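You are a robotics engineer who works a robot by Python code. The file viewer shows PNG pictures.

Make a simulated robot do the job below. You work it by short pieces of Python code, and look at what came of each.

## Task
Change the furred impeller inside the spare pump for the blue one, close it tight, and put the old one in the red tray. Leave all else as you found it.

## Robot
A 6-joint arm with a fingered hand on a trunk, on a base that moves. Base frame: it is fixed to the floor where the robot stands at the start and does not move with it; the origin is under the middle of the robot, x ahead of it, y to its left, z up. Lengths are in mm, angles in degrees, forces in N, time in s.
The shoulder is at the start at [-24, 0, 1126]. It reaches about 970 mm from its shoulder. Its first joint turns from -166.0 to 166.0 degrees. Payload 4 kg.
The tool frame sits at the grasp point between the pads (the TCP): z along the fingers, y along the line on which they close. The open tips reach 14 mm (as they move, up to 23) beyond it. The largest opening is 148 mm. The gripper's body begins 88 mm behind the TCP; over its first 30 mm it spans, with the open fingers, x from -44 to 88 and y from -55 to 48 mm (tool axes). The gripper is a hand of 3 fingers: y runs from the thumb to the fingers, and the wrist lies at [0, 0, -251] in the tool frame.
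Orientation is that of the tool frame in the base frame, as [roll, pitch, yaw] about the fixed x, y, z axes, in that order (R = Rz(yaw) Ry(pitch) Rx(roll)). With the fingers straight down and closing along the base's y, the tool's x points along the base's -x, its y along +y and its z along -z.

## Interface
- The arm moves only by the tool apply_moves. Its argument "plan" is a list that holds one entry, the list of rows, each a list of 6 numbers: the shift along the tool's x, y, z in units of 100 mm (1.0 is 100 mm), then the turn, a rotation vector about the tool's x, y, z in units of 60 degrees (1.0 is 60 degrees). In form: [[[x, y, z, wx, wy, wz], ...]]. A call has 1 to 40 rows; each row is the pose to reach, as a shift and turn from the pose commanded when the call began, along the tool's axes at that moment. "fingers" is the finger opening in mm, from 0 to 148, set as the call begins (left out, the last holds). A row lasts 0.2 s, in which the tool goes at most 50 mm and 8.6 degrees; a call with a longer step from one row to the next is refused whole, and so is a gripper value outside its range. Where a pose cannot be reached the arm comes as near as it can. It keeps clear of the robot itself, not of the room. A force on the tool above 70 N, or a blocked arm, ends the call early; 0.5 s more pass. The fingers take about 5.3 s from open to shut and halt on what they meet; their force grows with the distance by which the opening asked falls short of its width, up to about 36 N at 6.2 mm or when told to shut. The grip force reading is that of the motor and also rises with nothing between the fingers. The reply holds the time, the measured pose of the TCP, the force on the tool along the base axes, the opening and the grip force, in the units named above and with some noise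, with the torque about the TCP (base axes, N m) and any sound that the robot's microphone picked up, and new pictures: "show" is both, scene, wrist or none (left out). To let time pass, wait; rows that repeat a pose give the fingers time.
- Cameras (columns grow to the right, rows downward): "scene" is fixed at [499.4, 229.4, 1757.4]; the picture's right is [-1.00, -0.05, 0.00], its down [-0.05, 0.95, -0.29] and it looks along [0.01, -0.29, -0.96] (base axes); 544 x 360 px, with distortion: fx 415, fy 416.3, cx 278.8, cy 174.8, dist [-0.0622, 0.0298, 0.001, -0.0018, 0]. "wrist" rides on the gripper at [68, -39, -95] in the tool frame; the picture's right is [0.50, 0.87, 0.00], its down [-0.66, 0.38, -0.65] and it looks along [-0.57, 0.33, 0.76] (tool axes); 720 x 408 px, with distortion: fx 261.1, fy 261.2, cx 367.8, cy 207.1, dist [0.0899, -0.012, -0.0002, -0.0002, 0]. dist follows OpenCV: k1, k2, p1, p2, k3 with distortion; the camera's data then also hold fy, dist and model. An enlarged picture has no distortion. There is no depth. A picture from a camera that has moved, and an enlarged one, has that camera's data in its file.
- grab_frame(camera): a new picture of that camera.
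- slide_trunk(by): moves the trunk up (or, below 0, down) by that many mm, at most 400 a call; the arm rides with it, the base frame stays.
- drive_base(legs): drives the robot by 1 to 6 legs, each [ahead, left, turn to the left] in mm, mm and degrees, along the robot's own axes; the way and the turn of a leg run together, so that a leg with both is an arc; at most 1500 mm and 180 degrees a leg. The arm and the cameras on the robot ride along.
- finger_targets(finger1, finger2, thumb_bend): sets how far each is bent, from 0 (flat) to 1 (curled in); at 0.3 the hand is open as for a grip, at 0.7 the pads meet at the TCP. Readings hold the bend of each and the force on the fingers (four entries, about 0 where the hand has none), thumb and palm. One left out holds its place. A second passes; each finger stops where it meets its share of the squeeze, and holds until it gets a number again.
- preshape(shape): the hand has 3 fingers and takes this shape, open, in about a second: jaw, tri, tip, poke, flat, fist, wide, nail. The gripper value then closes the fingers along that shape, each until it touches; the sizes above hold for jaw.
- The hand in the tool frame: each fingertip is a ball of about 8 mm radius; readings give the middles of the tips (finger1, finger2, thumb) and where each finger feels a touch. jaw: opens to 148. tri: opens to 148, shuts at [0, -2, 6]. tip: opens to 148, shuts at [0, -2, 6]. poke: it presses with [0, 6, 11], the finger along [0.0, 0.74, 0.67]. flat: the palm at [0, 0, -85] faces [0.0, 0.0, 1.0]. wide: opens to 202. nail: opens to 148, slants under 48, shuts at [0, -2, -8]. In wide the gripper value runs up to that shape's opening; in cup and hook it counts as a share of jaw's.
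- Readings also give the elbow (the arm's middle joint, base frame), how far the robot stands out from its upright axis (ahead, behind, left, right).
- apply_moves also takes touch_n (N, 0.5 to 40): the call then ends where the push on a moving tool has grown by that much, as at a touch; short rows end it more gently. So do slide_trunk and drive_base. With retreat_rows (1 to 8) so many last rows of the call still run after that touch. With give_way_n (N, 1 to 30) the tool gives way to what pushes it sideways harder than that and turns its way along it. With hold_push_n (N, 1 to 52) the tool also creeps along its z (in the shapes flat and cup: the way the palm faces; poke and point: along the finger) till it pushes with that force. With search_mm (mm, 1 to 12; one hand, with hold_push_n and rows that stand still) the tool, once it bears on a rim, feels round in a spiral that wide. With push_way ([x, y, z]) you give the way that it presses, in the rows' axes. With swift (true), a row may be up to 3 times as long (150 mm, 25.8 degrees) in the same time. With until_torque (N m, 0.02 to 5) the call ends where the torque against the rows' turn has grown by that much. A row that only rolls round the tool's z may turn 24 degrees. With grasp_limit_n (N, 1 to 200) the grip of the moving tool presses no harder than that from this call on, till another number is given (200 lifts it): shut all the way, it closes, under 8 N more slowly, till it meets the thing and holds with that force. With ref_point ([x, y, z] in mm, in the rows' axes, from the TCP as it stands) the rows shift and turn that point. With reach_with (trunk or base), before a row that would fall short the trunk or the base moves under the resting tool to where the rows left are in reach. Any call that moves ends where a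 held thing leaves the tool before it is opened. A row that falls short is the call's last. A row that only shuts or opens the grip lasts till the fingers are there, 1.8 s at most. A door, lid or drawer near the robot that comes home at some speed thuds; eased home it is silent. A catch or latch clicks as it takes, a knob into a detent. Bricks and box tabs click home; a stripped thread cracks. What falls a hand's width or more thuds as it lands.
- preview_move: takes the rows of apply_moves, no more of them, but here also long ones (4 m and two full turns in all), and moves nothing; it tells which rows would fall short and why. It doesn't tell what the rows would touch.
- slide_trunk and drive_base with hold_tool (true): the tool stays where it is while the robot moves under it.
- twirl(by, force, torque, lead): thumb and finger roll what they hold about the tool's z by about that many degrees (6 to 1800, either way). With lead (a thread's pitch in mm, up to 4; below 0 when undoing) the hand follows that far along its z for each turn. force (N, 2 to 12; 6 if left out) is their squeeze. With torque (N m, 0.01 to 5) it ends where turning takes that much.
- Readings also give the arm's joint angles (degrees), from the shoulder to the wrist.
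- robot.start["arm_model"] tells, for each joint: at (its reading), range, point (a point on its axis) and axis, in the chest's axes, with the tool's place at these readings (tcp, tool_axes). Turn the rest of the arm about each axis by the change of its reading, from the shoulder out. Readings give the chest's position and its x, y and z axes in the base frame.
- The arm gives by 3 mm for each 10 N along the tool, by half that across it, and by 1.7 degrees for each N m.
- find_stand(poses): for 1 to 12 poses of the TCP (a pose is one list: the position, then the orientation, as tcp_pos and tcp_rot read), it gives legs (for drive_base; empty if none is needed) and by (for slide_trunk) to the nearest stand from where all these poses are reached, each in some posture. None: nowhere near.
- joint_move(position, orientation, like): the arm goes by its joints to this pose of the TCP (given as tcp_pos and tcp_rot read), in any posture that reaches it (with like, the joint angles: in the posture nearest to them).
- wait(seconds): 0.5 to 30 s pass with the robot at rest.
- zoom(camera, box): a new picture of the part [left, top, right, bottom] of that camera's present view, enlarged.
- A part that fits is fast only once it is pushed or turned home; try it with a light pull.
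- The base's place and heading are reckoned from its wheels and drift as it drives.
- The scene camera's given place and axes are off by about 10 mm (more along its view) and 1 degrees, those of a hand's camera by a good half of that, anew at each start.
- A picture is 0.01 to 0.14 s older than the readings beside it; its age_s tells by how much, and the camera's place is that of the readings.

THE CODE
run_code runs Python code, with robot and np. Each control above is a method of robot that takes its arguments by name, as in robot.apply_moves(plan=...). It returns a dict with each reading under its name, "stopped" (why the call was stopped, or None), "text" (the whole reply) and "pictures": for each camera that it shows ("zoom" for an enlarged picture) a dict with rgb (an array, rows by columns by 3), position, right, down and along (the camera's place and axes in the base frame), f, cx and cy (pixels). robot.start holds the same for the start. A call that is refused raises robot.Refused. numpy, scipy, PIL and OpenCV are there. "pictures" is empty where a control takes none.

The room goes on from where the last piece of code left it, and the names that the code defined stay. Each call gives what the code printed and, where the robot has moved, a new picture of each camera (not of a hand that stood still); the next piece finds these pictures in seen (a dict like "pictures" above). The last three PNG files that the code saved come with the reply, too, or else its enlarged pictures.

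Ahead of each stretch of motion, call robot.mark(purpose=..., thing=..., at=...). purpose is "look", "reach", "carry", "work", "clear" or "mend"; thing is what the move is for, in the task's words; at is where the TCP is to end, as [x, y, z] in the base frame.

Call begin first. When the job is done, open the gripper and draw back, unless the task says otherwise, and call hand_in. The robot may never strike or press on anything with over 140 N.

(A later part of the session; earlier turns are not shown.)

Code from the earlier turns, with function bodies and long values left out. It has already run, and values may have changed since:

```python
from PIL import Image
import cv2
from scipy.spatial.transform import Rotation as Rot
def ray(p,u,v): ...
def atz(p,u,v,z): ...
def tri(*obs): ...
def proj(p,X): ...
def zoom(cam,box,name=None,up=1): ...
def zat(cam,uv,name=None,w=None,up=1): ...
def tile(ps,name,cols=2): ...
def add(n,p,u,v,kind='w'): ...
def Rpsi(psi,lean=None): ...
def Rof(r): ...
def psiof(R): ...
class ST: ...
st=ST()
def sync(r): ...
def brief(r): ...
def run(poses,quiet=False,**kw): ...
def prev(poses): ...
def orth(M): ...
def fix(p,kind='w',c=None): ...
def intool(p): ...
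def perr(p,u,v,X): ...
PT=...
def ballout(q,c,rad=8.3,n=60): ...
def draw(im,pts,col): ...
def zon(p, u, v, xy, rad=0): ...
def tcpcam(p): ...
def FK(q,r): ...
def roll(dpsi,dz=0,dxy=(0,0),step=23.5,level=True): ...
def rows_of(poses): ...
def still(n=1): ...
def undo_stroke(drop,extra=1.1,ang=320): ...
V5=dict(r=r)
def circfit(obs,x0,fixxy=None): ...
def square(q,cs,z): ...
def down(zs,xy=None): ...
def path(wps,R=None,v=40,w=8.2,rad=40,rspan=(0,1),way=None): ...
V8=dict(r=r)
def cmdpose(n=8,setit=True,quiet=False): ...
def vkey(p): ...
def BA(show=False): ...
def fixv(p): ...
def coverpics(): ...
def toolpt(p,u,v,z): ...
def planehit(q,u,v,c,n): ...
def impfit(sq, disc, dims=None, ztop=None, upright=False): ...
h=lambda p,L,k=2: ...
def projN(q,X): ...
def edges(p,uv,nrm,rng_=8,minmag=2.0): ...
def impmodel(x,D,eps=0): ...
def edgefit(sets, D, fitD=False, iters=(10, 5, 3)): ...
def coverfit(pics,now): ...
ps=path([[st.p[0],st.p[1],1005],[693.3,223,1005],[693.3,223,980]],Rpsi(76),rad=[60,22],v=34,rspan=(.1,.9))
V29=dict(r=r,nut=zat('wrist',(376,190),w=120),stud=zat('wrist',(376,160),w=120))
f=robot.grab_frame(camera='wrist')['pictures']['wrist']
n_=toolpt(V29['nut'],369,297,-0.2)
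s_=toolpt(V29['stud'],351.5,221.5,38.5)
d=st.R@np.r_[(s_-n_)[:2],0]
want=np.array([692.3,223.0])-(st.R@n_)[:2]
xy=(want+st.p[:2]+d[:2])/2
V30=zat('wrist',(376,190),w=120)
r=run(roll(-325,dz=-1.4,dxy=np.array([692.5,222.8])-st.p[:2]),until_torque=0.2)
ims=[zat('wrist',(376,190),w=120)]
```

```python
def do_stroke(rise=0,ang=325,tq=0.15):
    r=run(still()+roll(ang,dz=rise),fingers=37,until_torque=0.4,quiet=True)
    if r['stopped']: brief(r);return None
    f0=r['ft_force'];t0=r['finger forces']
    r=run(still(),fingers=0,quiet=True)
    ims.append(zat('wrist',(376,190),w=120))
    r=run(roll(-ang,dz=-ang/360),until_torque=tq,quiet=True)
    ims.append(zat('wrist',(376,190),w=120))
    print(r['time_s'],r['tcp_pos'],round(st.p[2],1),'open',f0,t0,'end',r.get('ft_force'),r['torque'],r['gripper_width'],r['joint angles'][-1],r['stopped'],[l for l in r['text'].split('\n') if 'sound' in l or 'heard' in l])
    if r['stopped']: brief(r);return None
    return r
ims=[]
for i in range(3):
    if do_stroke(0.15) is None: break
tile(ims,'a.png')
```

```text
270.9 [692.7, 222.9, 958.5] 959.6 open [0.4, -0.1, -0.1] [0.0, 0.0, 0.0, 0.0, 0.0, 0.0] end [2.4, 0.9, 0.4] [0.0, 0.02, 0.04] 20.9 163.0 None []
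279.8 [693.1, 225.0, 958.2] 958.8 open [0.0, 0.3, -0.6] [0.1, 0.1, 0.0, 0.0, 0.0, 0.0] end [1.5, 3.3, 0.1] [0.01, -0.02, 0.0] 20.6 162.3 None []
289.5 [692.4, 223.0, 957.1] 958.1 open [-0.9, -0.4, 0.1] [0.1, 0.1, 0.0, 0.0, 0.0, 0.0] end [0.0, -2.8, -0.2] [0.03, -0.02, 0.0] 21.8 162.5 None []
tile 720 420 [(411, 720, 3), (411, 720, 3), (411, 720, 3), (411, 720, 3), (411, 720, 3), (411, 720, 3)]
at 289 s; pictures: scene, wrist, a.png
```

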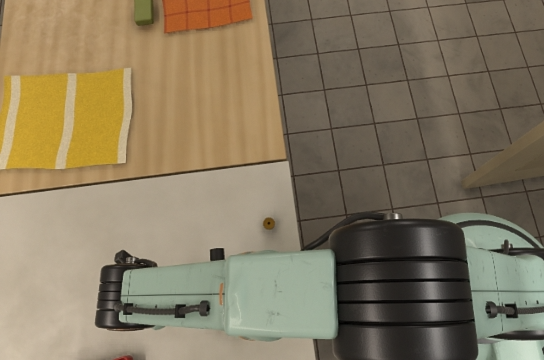

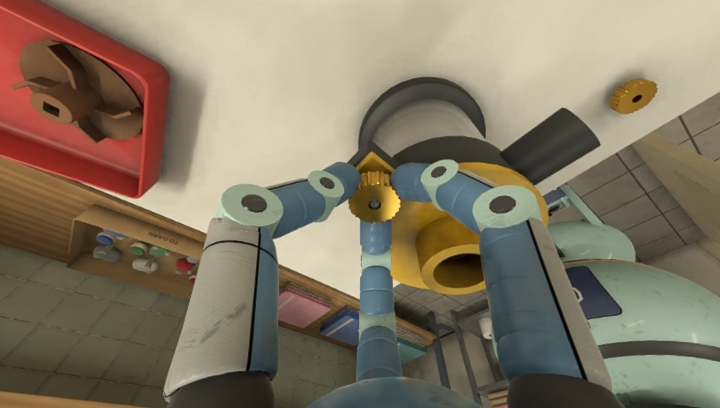

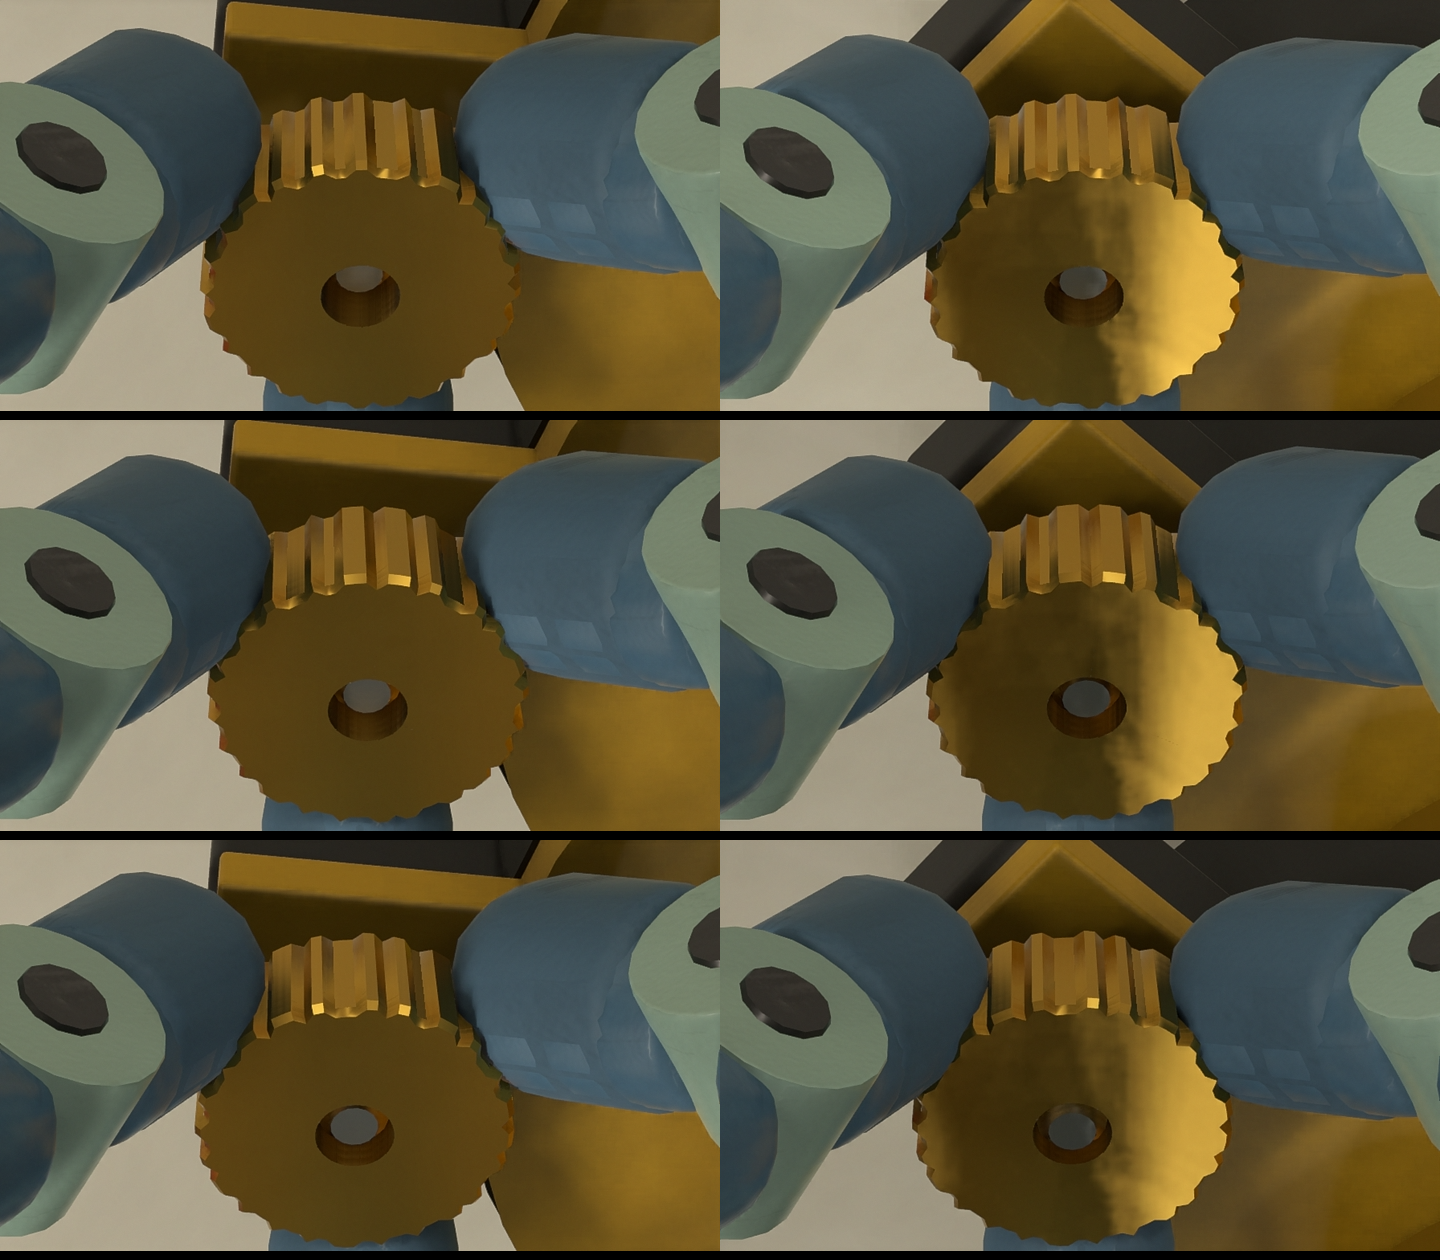

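```python
def rollseq(steps,pitch=1.0):
    a=np.cumsum(steps)
    return [(st.p+st.R@np.array([0,0,pitch*x/360]),st.R@Rot.from_euler('z',x,degrees=True).as_matrix()) for x in a]
r=run(still()+roll(270,dz=0.4),fingers=37,until_torque=0.4,quiet=True)
assert not r['stopped']
r=run(still(),fingers=0,grasp_limit_n=24)
ims=[zat('wrist',(376,190),w=120)]
r=run(rollseq([12,22,22,18,12,8]+[5]*32),until_torque=0.25)
ims.append(zat('wrist',(376,190),w=120));tile(ims,'a.png')
```

```text
time_s: 295.5 | tcp_pos: [691.9, 223.3, 957.2] | tcp_rot: [179.9, 0.3, -158.9] | ft_force: [0.8, 1.2, -0.2] | torque: [0.03, -0.01, 0.04] | gripper_width: 20.4 | grasp_force: 17.0 | bend: [0.65, 0.64, 0.65] | finger forces: [13.5, 15.7, 0.0, 0.0, 15.9, 0.0] | fingertips: [[15.0, 8.9, 5.2], [-15.9, 10.2, 5.9], [-0.3, -17.1, 5.5]] | joint angles: [5.0, 26.2, 0.0, 99.1, 1.0, 46.8, -107.7] | psi 21.1
   >> mean force: [0.72, 0.46, 0.39]
   >> touch: [[11.2, 6.7, 5.2], [-13.2, 7.5, 5.5], [0.0, -12.1, 6.1]]
   >> joints allow a turn about the tool's z of: [280.0, -60.0]
time_s: 304.3 | tcp_pos: [691.8, 225.4, 957.3] | tcp_rot: [179.9, 0.2, -42.5] | ft_force: [1.1, 2.8, -0.1] | torque: [-0.02, 0.04, 0.23] | gripper_width: 20.7 | grasp_force: 23.9 | bend: [0.64, 0.66, 0.65] | finger forces: [27.8, 19.0, 0.1, 0.0, 24.6, 0.1] | fingertips: [[19.4, 5.6, 5.4], [-12.9, 7.1, 5.3], [-0.3, -15.7, 4.7]] | joint angles: [4.6, 26.6, 0.0, 98.7, 0.9, 47.4, 136.3] | psi 137.5
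   >> touch: [[14.9, 4.0, 5.2], [-9.3, 5.4, 4.8], [1.9, -11.9, 4.7]]
   >> joints allow a turn about the tool's z of: [30.0, -310.0]
   >> stopped in row 37: the torque grew by the amount asked; the commanded pose is now the measured one
tile 720 420 [(411, 720, 3), (411, 720, 3)]
at 304 s; pictures: scene, wrist, a.png
```

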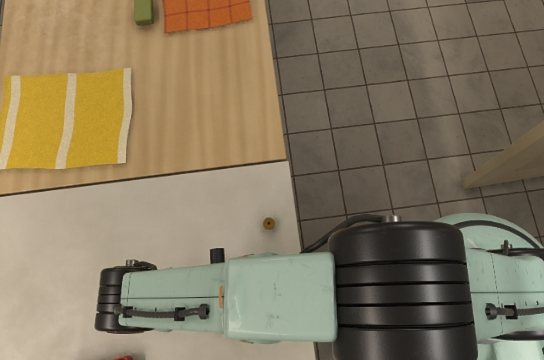

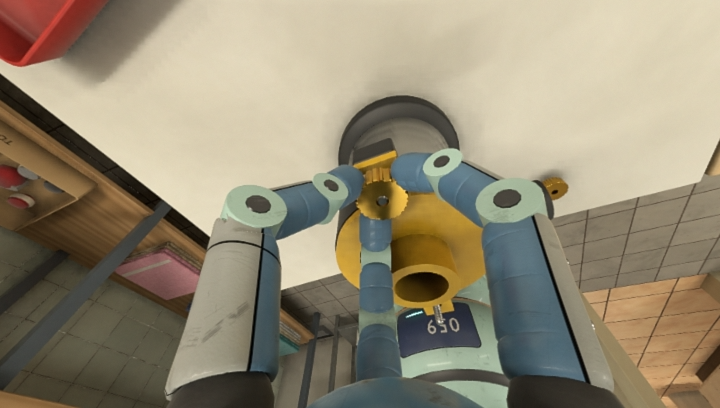

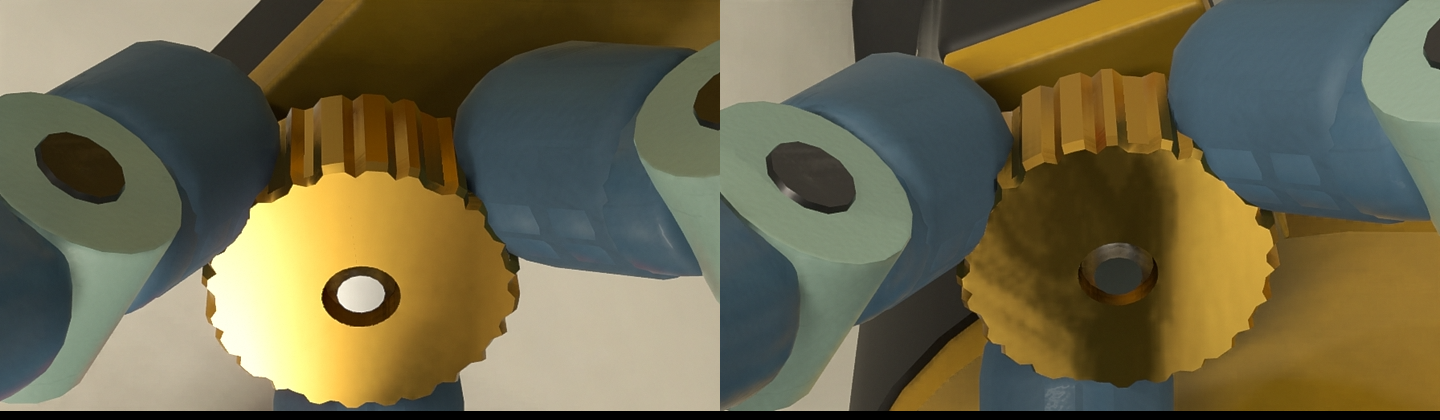

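```python
def rect(p,uv,z,kind='w',S=16,half=17):
    q=fix(p,kind);c=atz(q,*uv,z);g=np.arange(-half*S,half*S)/S;Xg,Yg=np.meshgrid(g,-g)
    P=np.c_[Xg.ravel()+c[0],Yg.ravel()+c[1],np.full(Xg.size,z)];m=projN(q,P).reshape(*Xg.shape,2).astype(np.float32)
    im=cv2.remap(p['rgb'],m[...,0],m[...,1],cv2.INTER_CUBIC)
    return {'rgb':(255*(im/255.)**.6).astype(np.uint8)}
V31=zat('wrist',(382,196),w=120)
Image.fromarray(V31['rgb']).resize((1440,822),Image.LANCZOS).save('b.png')
c=proj(V31,ray(ims[1],398,273.5)[0]+ray(ims[1],398,273.5)[1]*100)
tile([rect(V8['far2'],(363,236.5),956.4),rect(V31,c,956.4),rect(V5['far'],(343.5,225.5),956.4),rect(ims[0],(361,297),956.8)],'a.png')
```

```text
tile 544 544 [(544, 544, 3), (544, 544, 3), (544, 544, 3), (544, 544, 3)]
at 304 s; pictures: b.png, a.png
```

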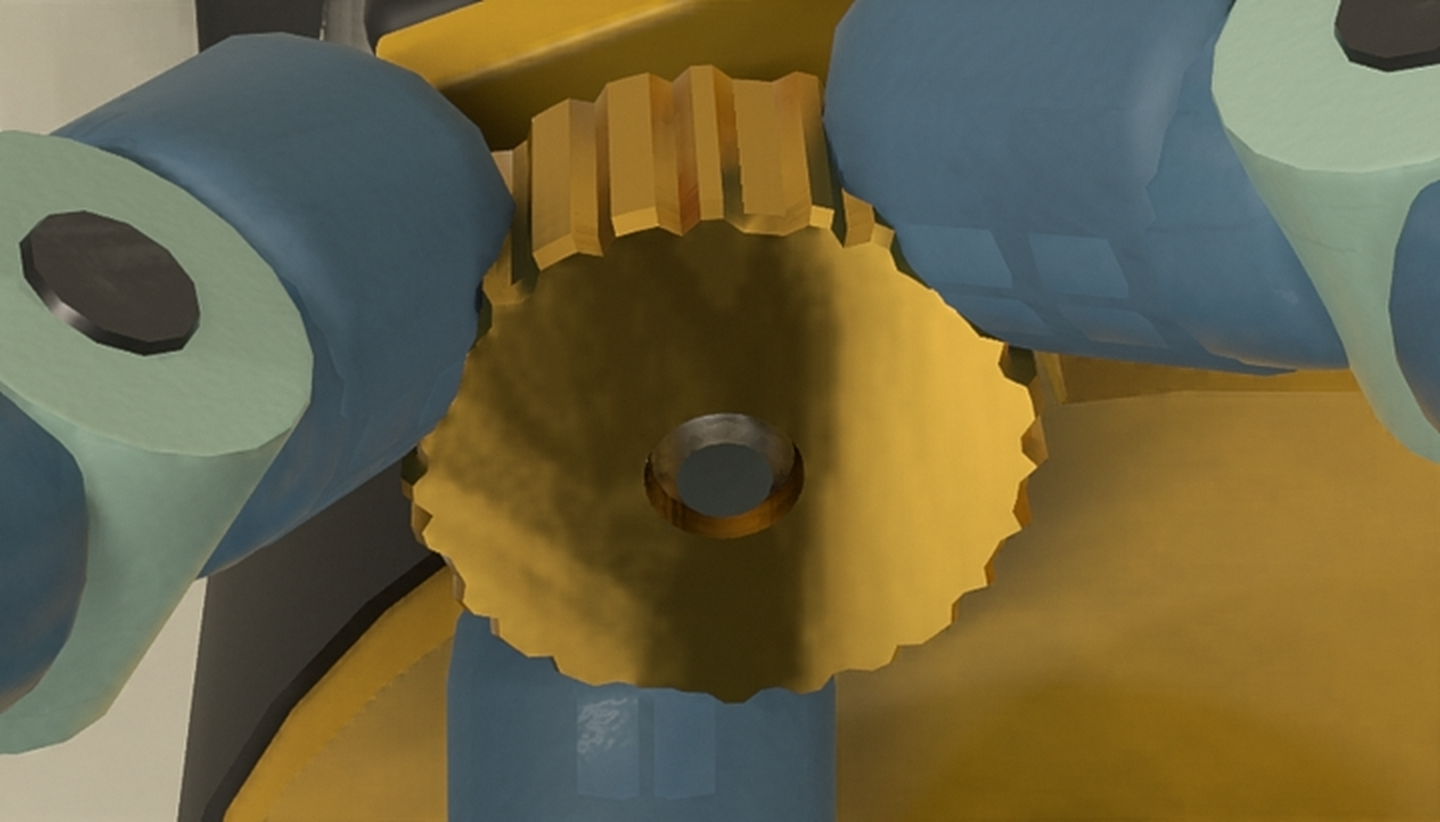

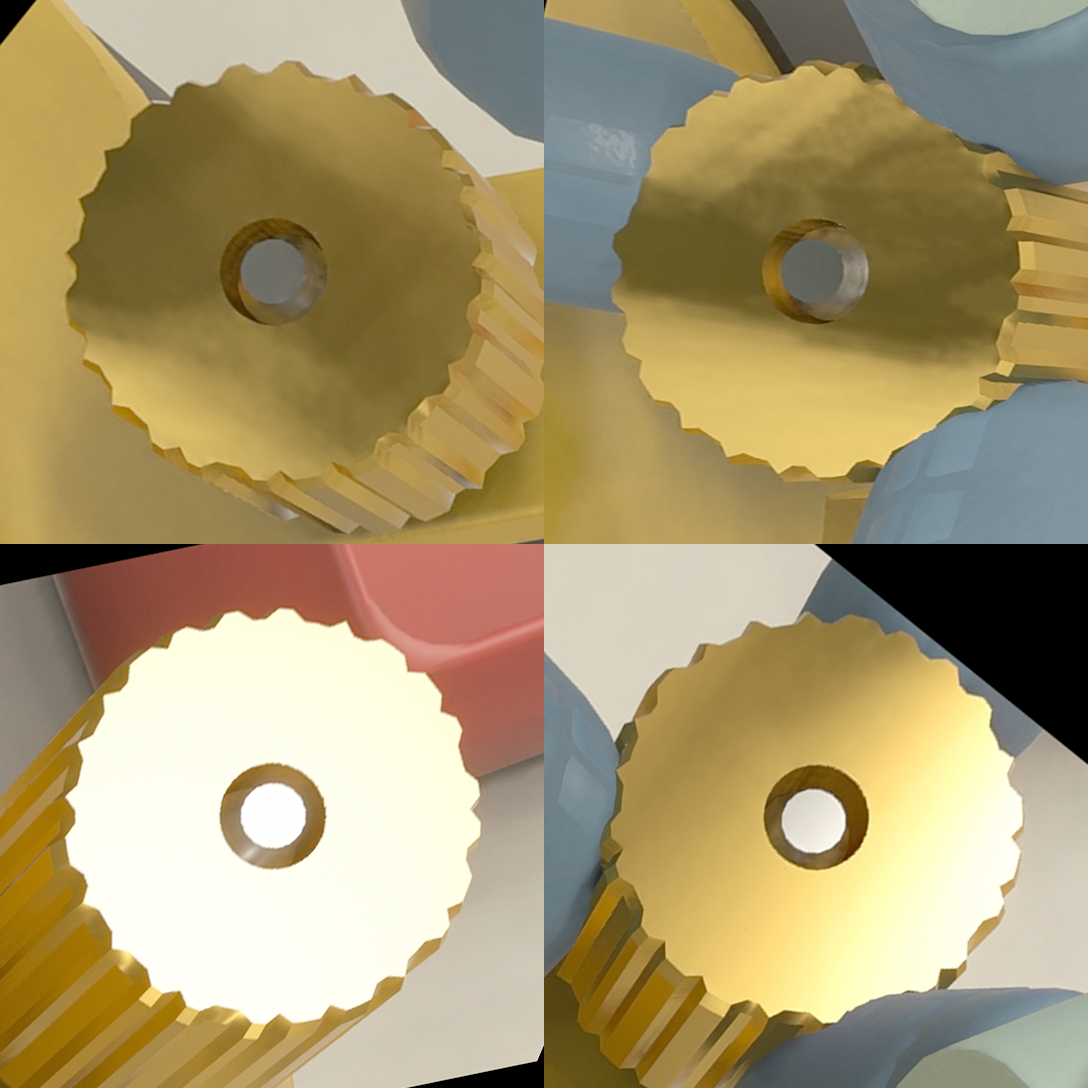

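```python
cmdpose()
ps=rollseq([2.5]*8);d=np.r_[np.array([692.3,223.3])-st.p[:2],0]
ps=[(p+d*min(1,(i+1)/3),R) for i,(p,R) in enumerate(ps)]
r=run(ps,until_torque=0.14,grasp_limit_n=32)
V32=zat('wrist',(382,196),'b.png',w=120,up=2)
```

```text
cmd [691.65 225.52 956.91] [179.9    0.18 -42.79] rms 0.25 8
time_s: 307.2 | tcp_pos: [693.9, 221.3, 956.8] | tcp_rot: [179.8, -0.2, -58.8] | ft_force: [1.3, -1.2, 0.9] | torque: [-0.07, 0.06, 0.42] | gripper_width: 20.9 | grasp_force: 32.7 | bend: [0.64, 0.66, 0.65] | finger forces: [38.4, 29.2, 0.0, 0.0, 27.4, 0.0] | fingertips: [[18.8, 8.1, 5.2], [-13.1, 7.7, 5.2], [0.6, -14.2, 4.6]] | joint angles: [5.1, 26.8, 0.0, 98.4, 0.5, 47.3, 152.4] | psi 121.2
   >> touch: [[15.0, 6.2, 5.0], [-8.6, 5.8, 4.9], [2.9, -9.6, 4.4]]
   >> joints allow a turn about the tool's z of: [20.0, -320.0]
   >> stopped in row 8: the torque grew by the amount asked; the commanded pose is now the measured one
at 307 s; pictures: scene, wrist, b.png
```

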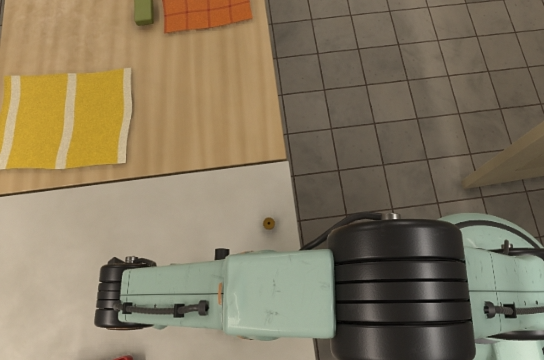

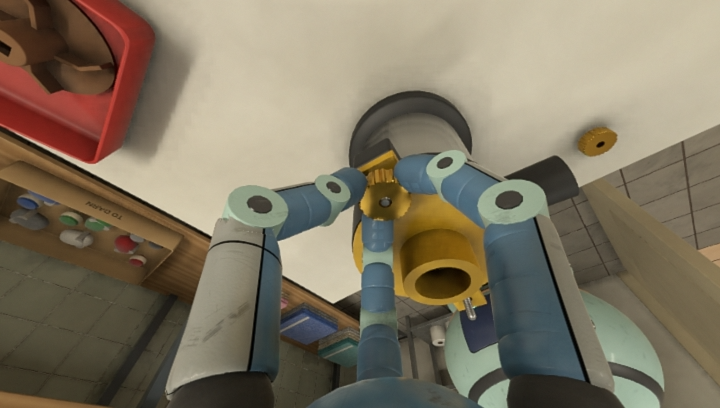

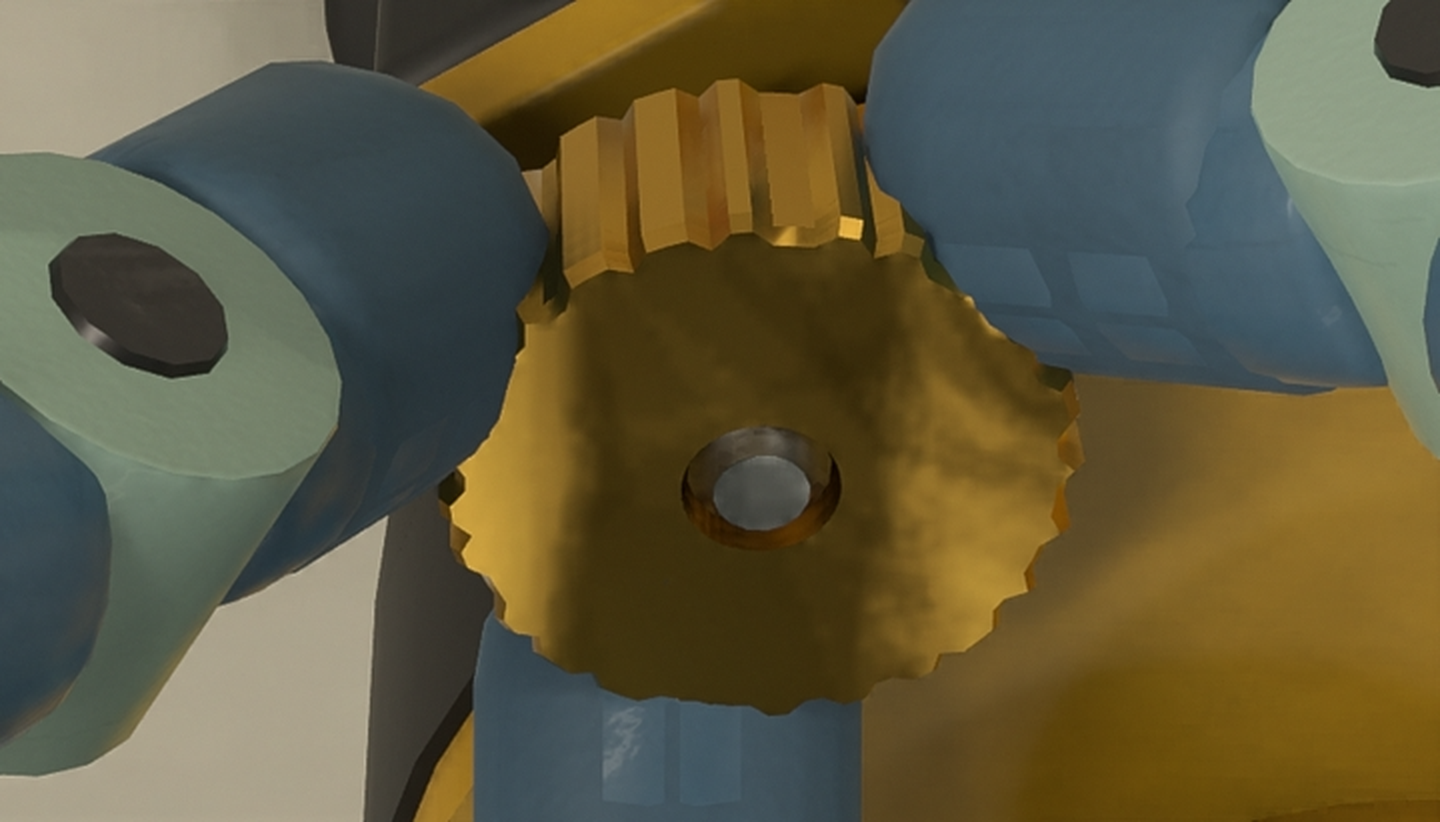

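```python
cmdpose()
robot.mark(purpose='clear',thing='far cover nut of the spare pump',at=[693,221,1000])
r=run(still(),fingers=42,grasp_limit_n=12)
f=robot.grab_frame(camera='wrist')['pictures']['wrist']
V33=dict(far=zat('wrist',(384,196),w=120),near=zat('wrist',(470,310),w=100))
tile([V33['far'],V33['near']],'a.png');print(tcpcam(f)[0])
```

```text
cmd [693.54 221.61 956.73] [ 1.7997e+02 -1.7000e-01 -5.9430e+01] rms 0.25 8
time_s: 308.4 | tcp_pos: [693.5, 221.8, 957.3] | tcp_rot: [-180.0, 0.0, -59.5] | ft_force: [0.0, -0.1, 1.1] | torque: [0.04, 0.02, -0.01] | gripper_width: 43.3 | grasp_force: 0.1 | bend: [0.58, 0.58, 0.58] | finger forces: [0.1, 1.3, 0.0, 0.0, 0.0, 0.1] | fingertips: [[25.4, 14.8, 6.4], [-26.2, 14.9, 6.2], [0.5, -28.3, 6.1]] | joint angles: [5.2, 26.7, 0.0, 98.5, 0.8, 47.3, 152.9] | psi 120.5
   >> mean force: [0.33, -0.49, 1.09]
   >> touch: [-, [-24.6, 15.0, 15.0], -]
   >> joints allow a turn about the tool's z of: [20.0, -320.0]
tile 720 420 [(411, 720, 3), (411, 720, 3)]
[692.78010458 220.6429601  956.68887224]
at 308 s; pictures: scene, wrist, a.png
```

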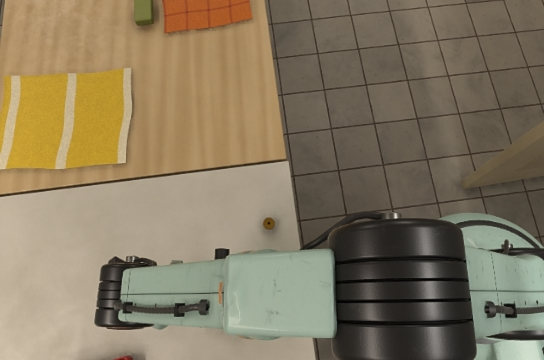

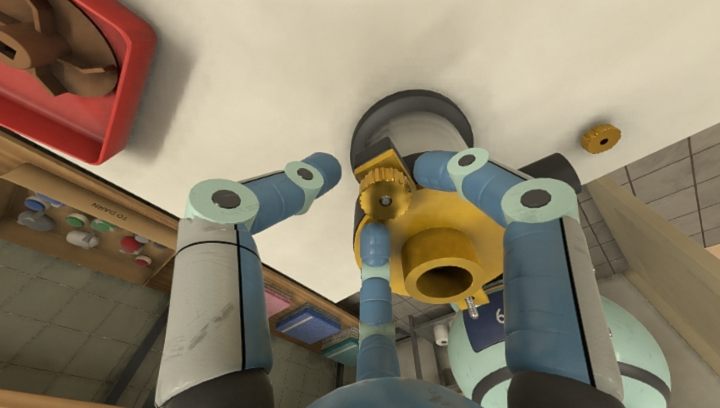

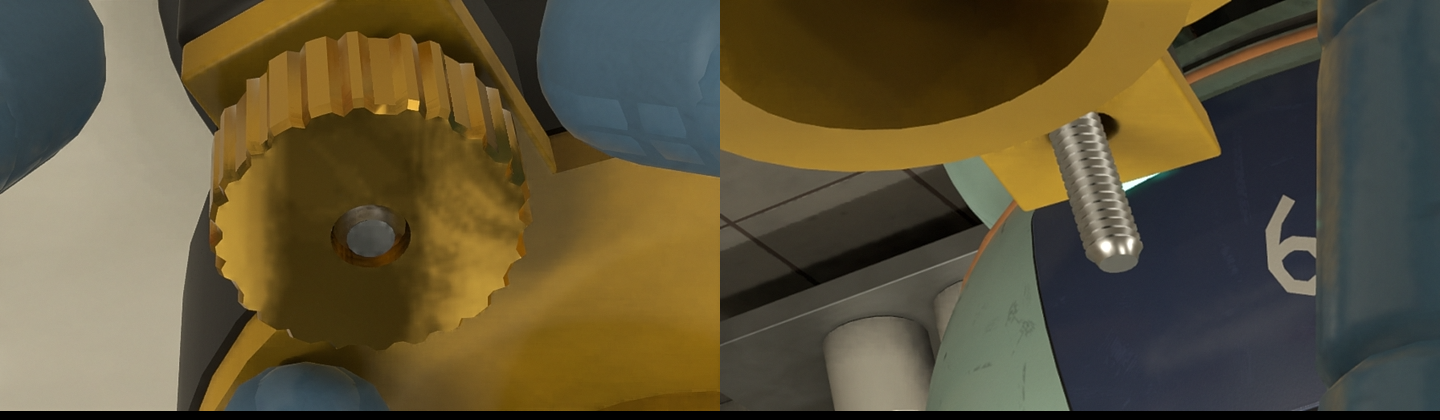

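```python
F2=atz(fix(V33['far']),371,238,956.4);N2=atz(fix(V33['near']),1117-720,264,956.4);print(F2,N2,np.linalg.norm(F2-N2),np.degrees(np.arctan2(*(F2-N2)[1::-1])))
robot.mark(purpose='reach',thing='near cover nut of the spare pump',at=[548.3,46.5,816.5])
ps=path([[st.p[0],st.p[1],1022],[548.3,46.5,1012],[548.3,46.5,845]],Rpsi(-60),rad=[42,90],rspan=(.03,.95),way=1)
print(len(ps))
r=run(ps)
V34=zat('wrist',(374,170),'a.png',w=120,up=2)
print(tcpcam(V34)[0],proj(fix(V34),PT['nut1'])*2)
V34s=zat('scene',(216,296),'b.png',w=110,up=2)
```

```text
[691.45643814 215.8507064  956.4       ] [555.90252594 209.31627301 956.4       ] 135.71131836260656 2.759830760643909
26
time_s: 314.0 | tcp_pos: [548.6, 45.6, 845.5] | tcp_rot: [180.0, -0.1, 120.1] | ft_force: [-0.3, 0.4, 0.4] | torque: [0.0, 0.0, 0.02] | gripper_width: 43.1 | grasp_force: 0.1 | bend: [0.59, 0.59, 0.58] | finger forces: [0.1, 0.0, 0.0, 0.1, 0.0, 0.1] | fingertips: [[25.4, 14.8, 6.4], [-25.4, 14.9, 6.1], [0.5, -28.3, 6.1]] | joint angles: [29.3, 28.8, 0.0, 125.0, 10.8, 20.1, -60.2] | psi -59.9
   >> joints allow a turn about the tool's z of: [230.0, -110.0]
[546.49256565  46.36809373 845.24216192] [749.55815291 453.22338581]
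at 314 s; pictures: scene, wrist, a.png, b.png
```

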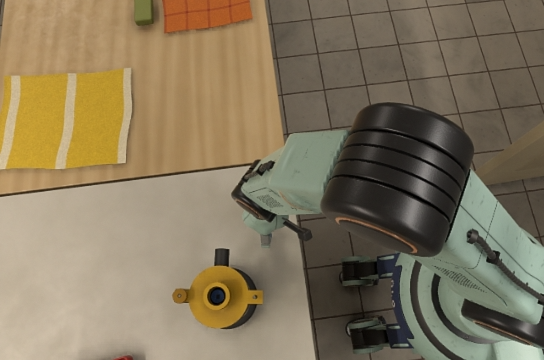

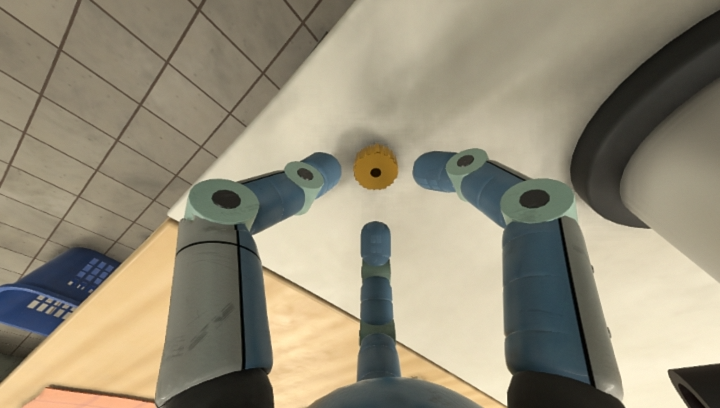

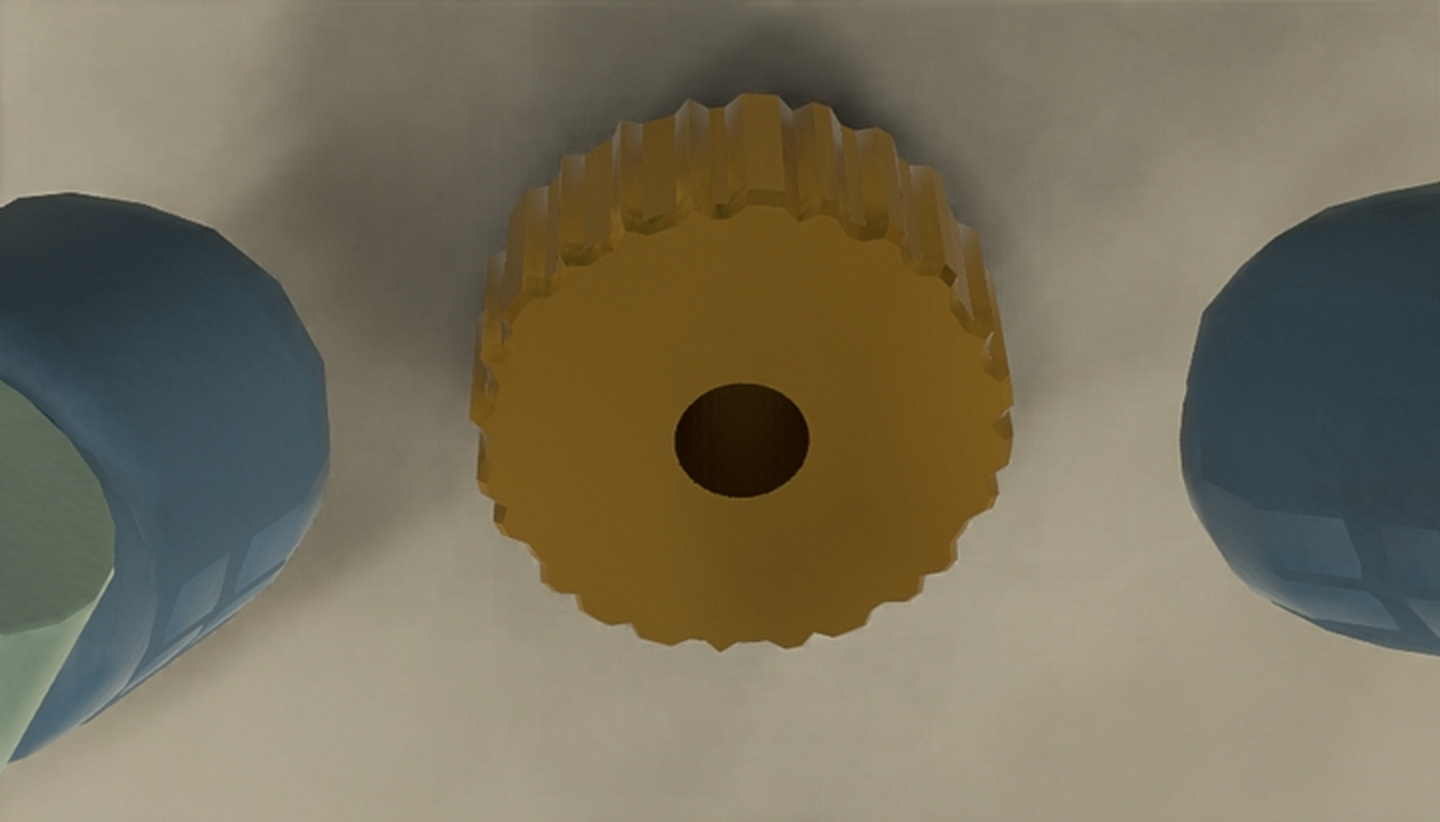

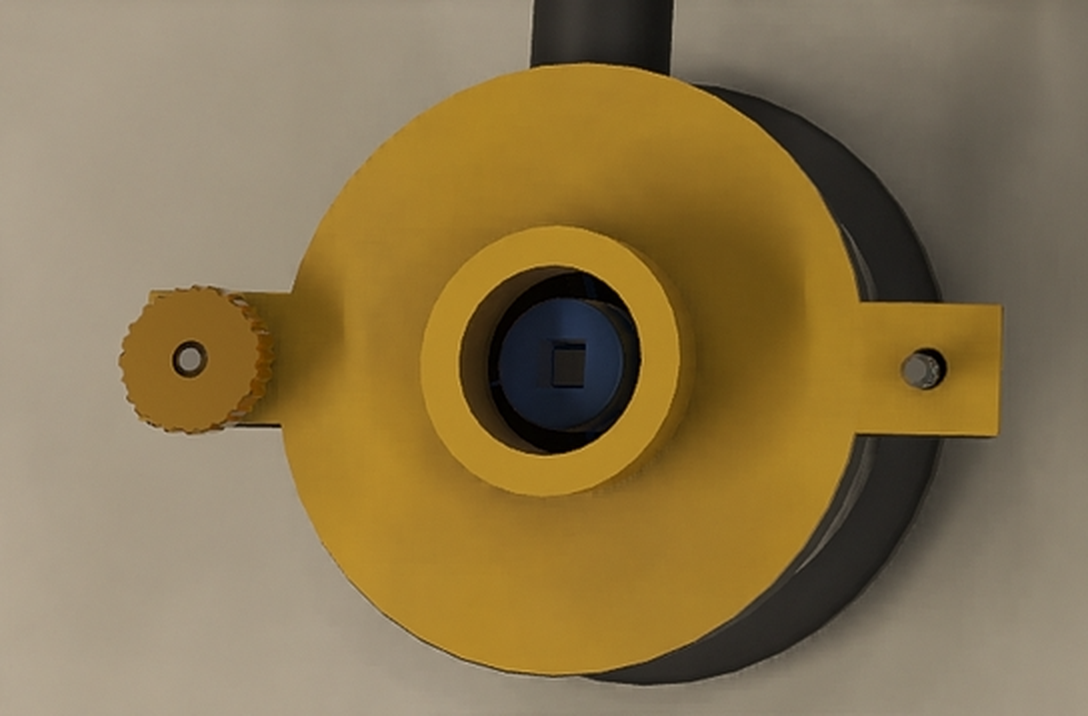

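```python
qs=fix(V34s,'s')
N2=PT['near']+atz(qs,917/2,369.5/2,956.4)-atz(qs,911/2,324/2,956.4);F2=PT['far']+atz(qs,189.5/2,358.5/2,956.4)-atz(qs,184/2,399/2,956.4)
print(N2,F2,np.degrees(np.arctan2(*(F2-N2)[1::-1])),toolpt(V34,742/2,440/2,30))
r=run(path([[548.3,46.8,816.8]],v=9))
Va2=zat('wrist',(376,190),w=120)
r=run(still(),fingers=0,grasp_limit_n=12)
Vb2=zat('wrist',(376,190),w=120)
tile([Va2,Vb2],'a.png')
```

```text
[556.81728497 209.33607446 956.33806076] [692.20880117 215.77161195 956.35177622] 2.7213803710241695 [-0.32473663  0.93429971 30.        ]
time_s: 315.5 | tcp_pos: [547.4, 46.9, 815.5] | tcp_rot: [-179.9, -0.1, 119.9] | ft_force: [0.6, -0.7, -0.4] | torque: [-0.05, 0.01, -0.01] | gripper_width: 43.1 | grasp_force: 0.0 | bend: [0.59, 0.59, 0.58] | finger forces: [0.0, 0.0, 0.0, 0.0, 0.0, 0.1] | fingertips: [[25.4, 14.8, 6.4], [-25.4, 14.9, 6.1], [0.5, -28.3, 6.1]] | joint angles: [29.0, 33.3, 0.0, 124.4, 13.2, 16.3, -62.4] | psi -60.1
   >> joints allow a turn about the tool's z of: [230.0, -110.0]
time_s: 317.2 | tcp_pos: [547.2, 47.0, 815.5] | tcp_rot: [-179.9, -0.1, 119.9] | ft_force: [0.4, -0.4, -0.2] | torque: [-0.02, 0.01, 0.0] | gripper_width: 22.2 | grasp_force: 8.8 | bend: [0.64, 0.65, 0.64] | finger forces: [7.8, 7.5, 0.0, 0.0, 7.4, 0.0] | fingertips: [[16.6, 8.9, 6.2], [-16.1, 9.5, 5.6], [0.1, -17.9, 6.8]] | joint angles: [29.0, 33.3, 0.0, 124.4, 13.3, 16.2, -62.4] | psi -60.1
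   >> mean force: [0.13, -0.05, 0.35]
   >> touch: [[11.4, 7.3, 6.2], [-10.8, 6.8, 6.0], [2.3, -13.5, 5.9]]
   >> joints allow a turn about the tool's z of: [230.0, -110.0]
tile 720 420 [(411, 720, 3), (411, 720, 3)]
at 317 s; pictures: scene, wrist, a.png
```

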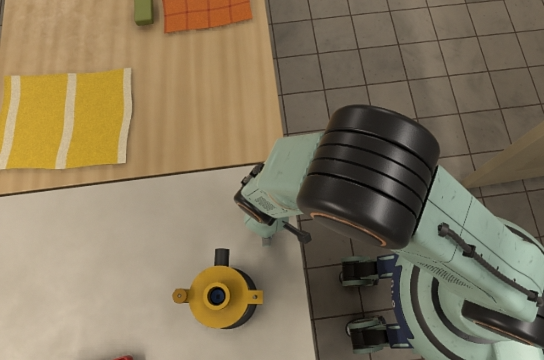

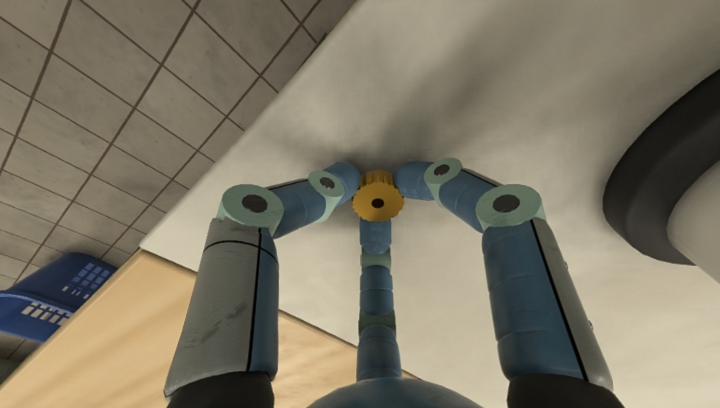

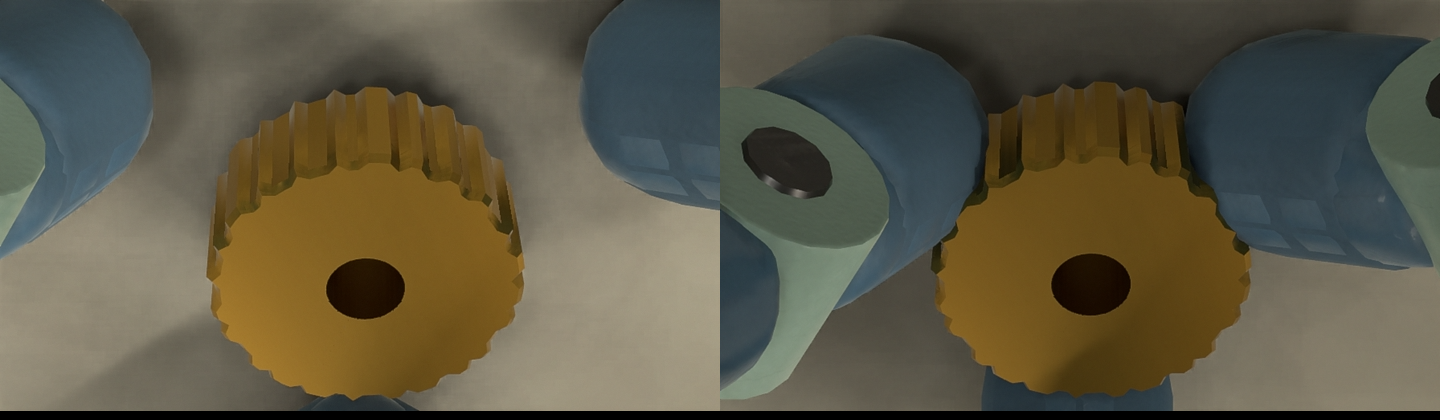

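```python
n_=toolpt(Vb2,371,284.5,0.1);Rn=Rpsi(73);want=N2[:2]-(Rn@n_)[:2];print(n_,want)
robot.mark(purpose='carry',thing='near cover nut of the spare pump',at=[556.8,209.3,960])
ps=path([[st.p[0],st.p[1],1006],[*want,1006],[*want,980]],Rn,rad=[80,22],v=34,rspan=(.03,.97))
r=run(ps)
V35=dict(r=r,nut=zat('wrist',(376,190),w=120),stud=zat('wrist',(376,160),w=120))
tile([V35['nut'],V35['stud']],'a.png')
print(tcpcam(V35['nut'])[0],proj(fix(V35['stud']),N2-[0,0,15]))
```

```text
[0.68573733 0.61799076 0.1       ] [557.60876267 209.81116532]
time_s: 321.7 | tcp_pos: [557.0, 208.7, 980.8] | tcp_rot: [179.9, -0.2, -107.0] | ft_force: [-0.4, 0.1, -0.9] | torque: [-0.03, 0.03, -0.05] | gripper_width: 22.3 | grasp_force: 8.7 | bend: [0.64, 0.65, 0.64] | finger forces: [7.5, 7.1, 0.1, 0.1, 7.0, 0.0] | fingertips: [[16.2, 9.4, 5.1], [-16.1, 9.5, 5.6], [0.7, -18.3, 5.5]] | joint angles: [5.5, 8.3, 0.0, 125.3, 1.0, 39.1, -160.1] | psi 73.0
   >> touch: [[11.1, 7.2, 5.8], [-11.0, 6.4, 5.9], [1.3, -13.0, 4.7]]
   >> joints allow a turn about the tool's z of: [330.0, -10.0]
tile 720 420 [(411, 720, 3), (411, 720, 3)]
[558.43140477 209.29497515 980.50898272] [364.22457814 228.62863974]
at 322 s; pictures: scene, wrist, a.png
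```

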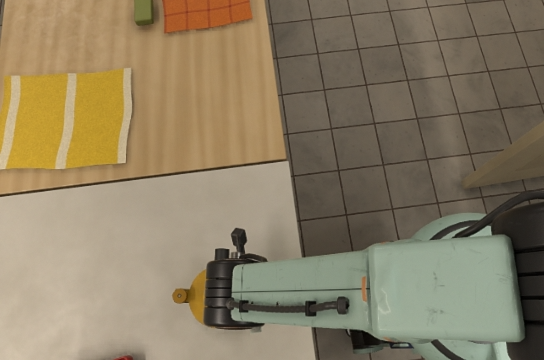

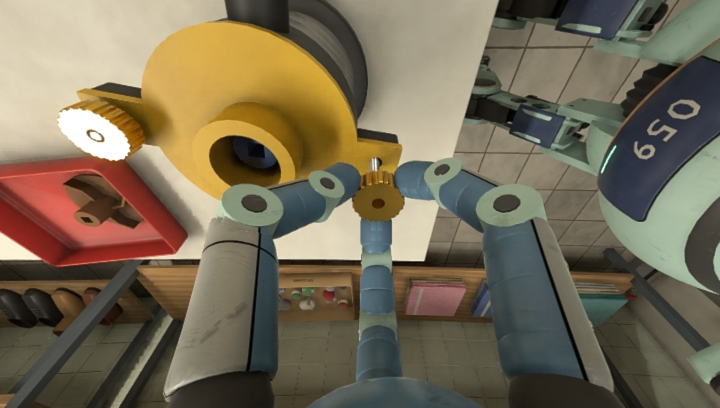

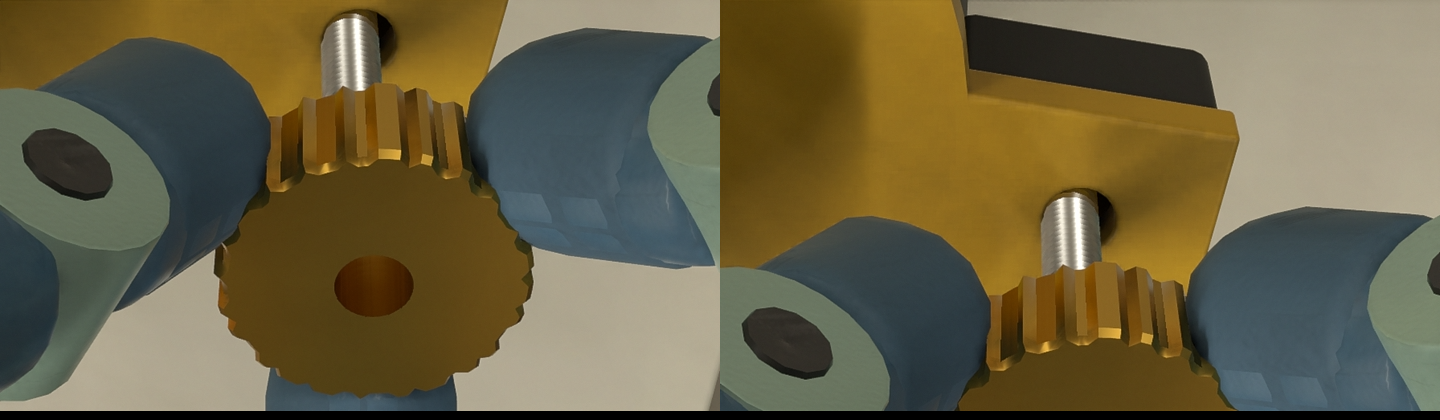

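```python
n_=toolpt(V35['nut'],374,286,0.0);s_=toolpt(V35['stud'],349.8,219,39.1)
d=st.R@np.r_[(s_-n_)[:2],0]
want=N2[:2]-(st.R@n_)[:2];print(n_,s_,'by map',want,'by view',st.p[:2]+d[:2])
xy=0.4*want+0.6*(st.p[:2]+d[:2])
r=run(down([977.5,975.5]+list(np.arange(974,968,-1.))+[967,965,963,961.5,960,959,958,957],xy),touch_n=3)
V36=zat('wrist',(376,190),w=120);tile([V36],'a.png')
```

```text
[0.74025138 0.87451488 0.        ] [ 0.54733572 -0.42481422 39.1       ] by map [557.87001626 209.78829697] by view [558.90772035 209.61576443]
time_s: 325.2 | tcp_pos: [557.8, 209.2, 961.3] | tcp_rot: [179.9, 0.0, -107.1] | ft_force: [-0.3, -0.6, 0.9] | torque: [-0.03, -0.02, 0.0] | gripper_width: 22.5 | grasp_force: 10.5 | bend: [0.65, 0.65, 0.64] | finger forces: [9.8, 8.4, 0.0, 0.0, 8.7, 0.0] | fingertips: [[15.6, 8.4, 4.9], [-16.1, 9.5, 5.6], [0.7, -18.3, 5.5]] | joint angles: [5.5, 10.7, 0.0, 126.0, 1.1, 36.0, -160.1] | psi 72.9
   >> touch: [[10.5, 6.6, 4.5], [-10.1, 7.4, 5.4], [0.7, -13.2, 5.0]]
   >> joints allow a turn about the tool's z of: [330.0, -10.0]
   >> stopped in row 15: the force on the tool changed by as much as was asked; the commanded pose now lies on the row's line, as far along as the tool got
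tile 720 420 [(411, 720, 3)]
at 325 s; pictures: scene, wrist, a.png
```

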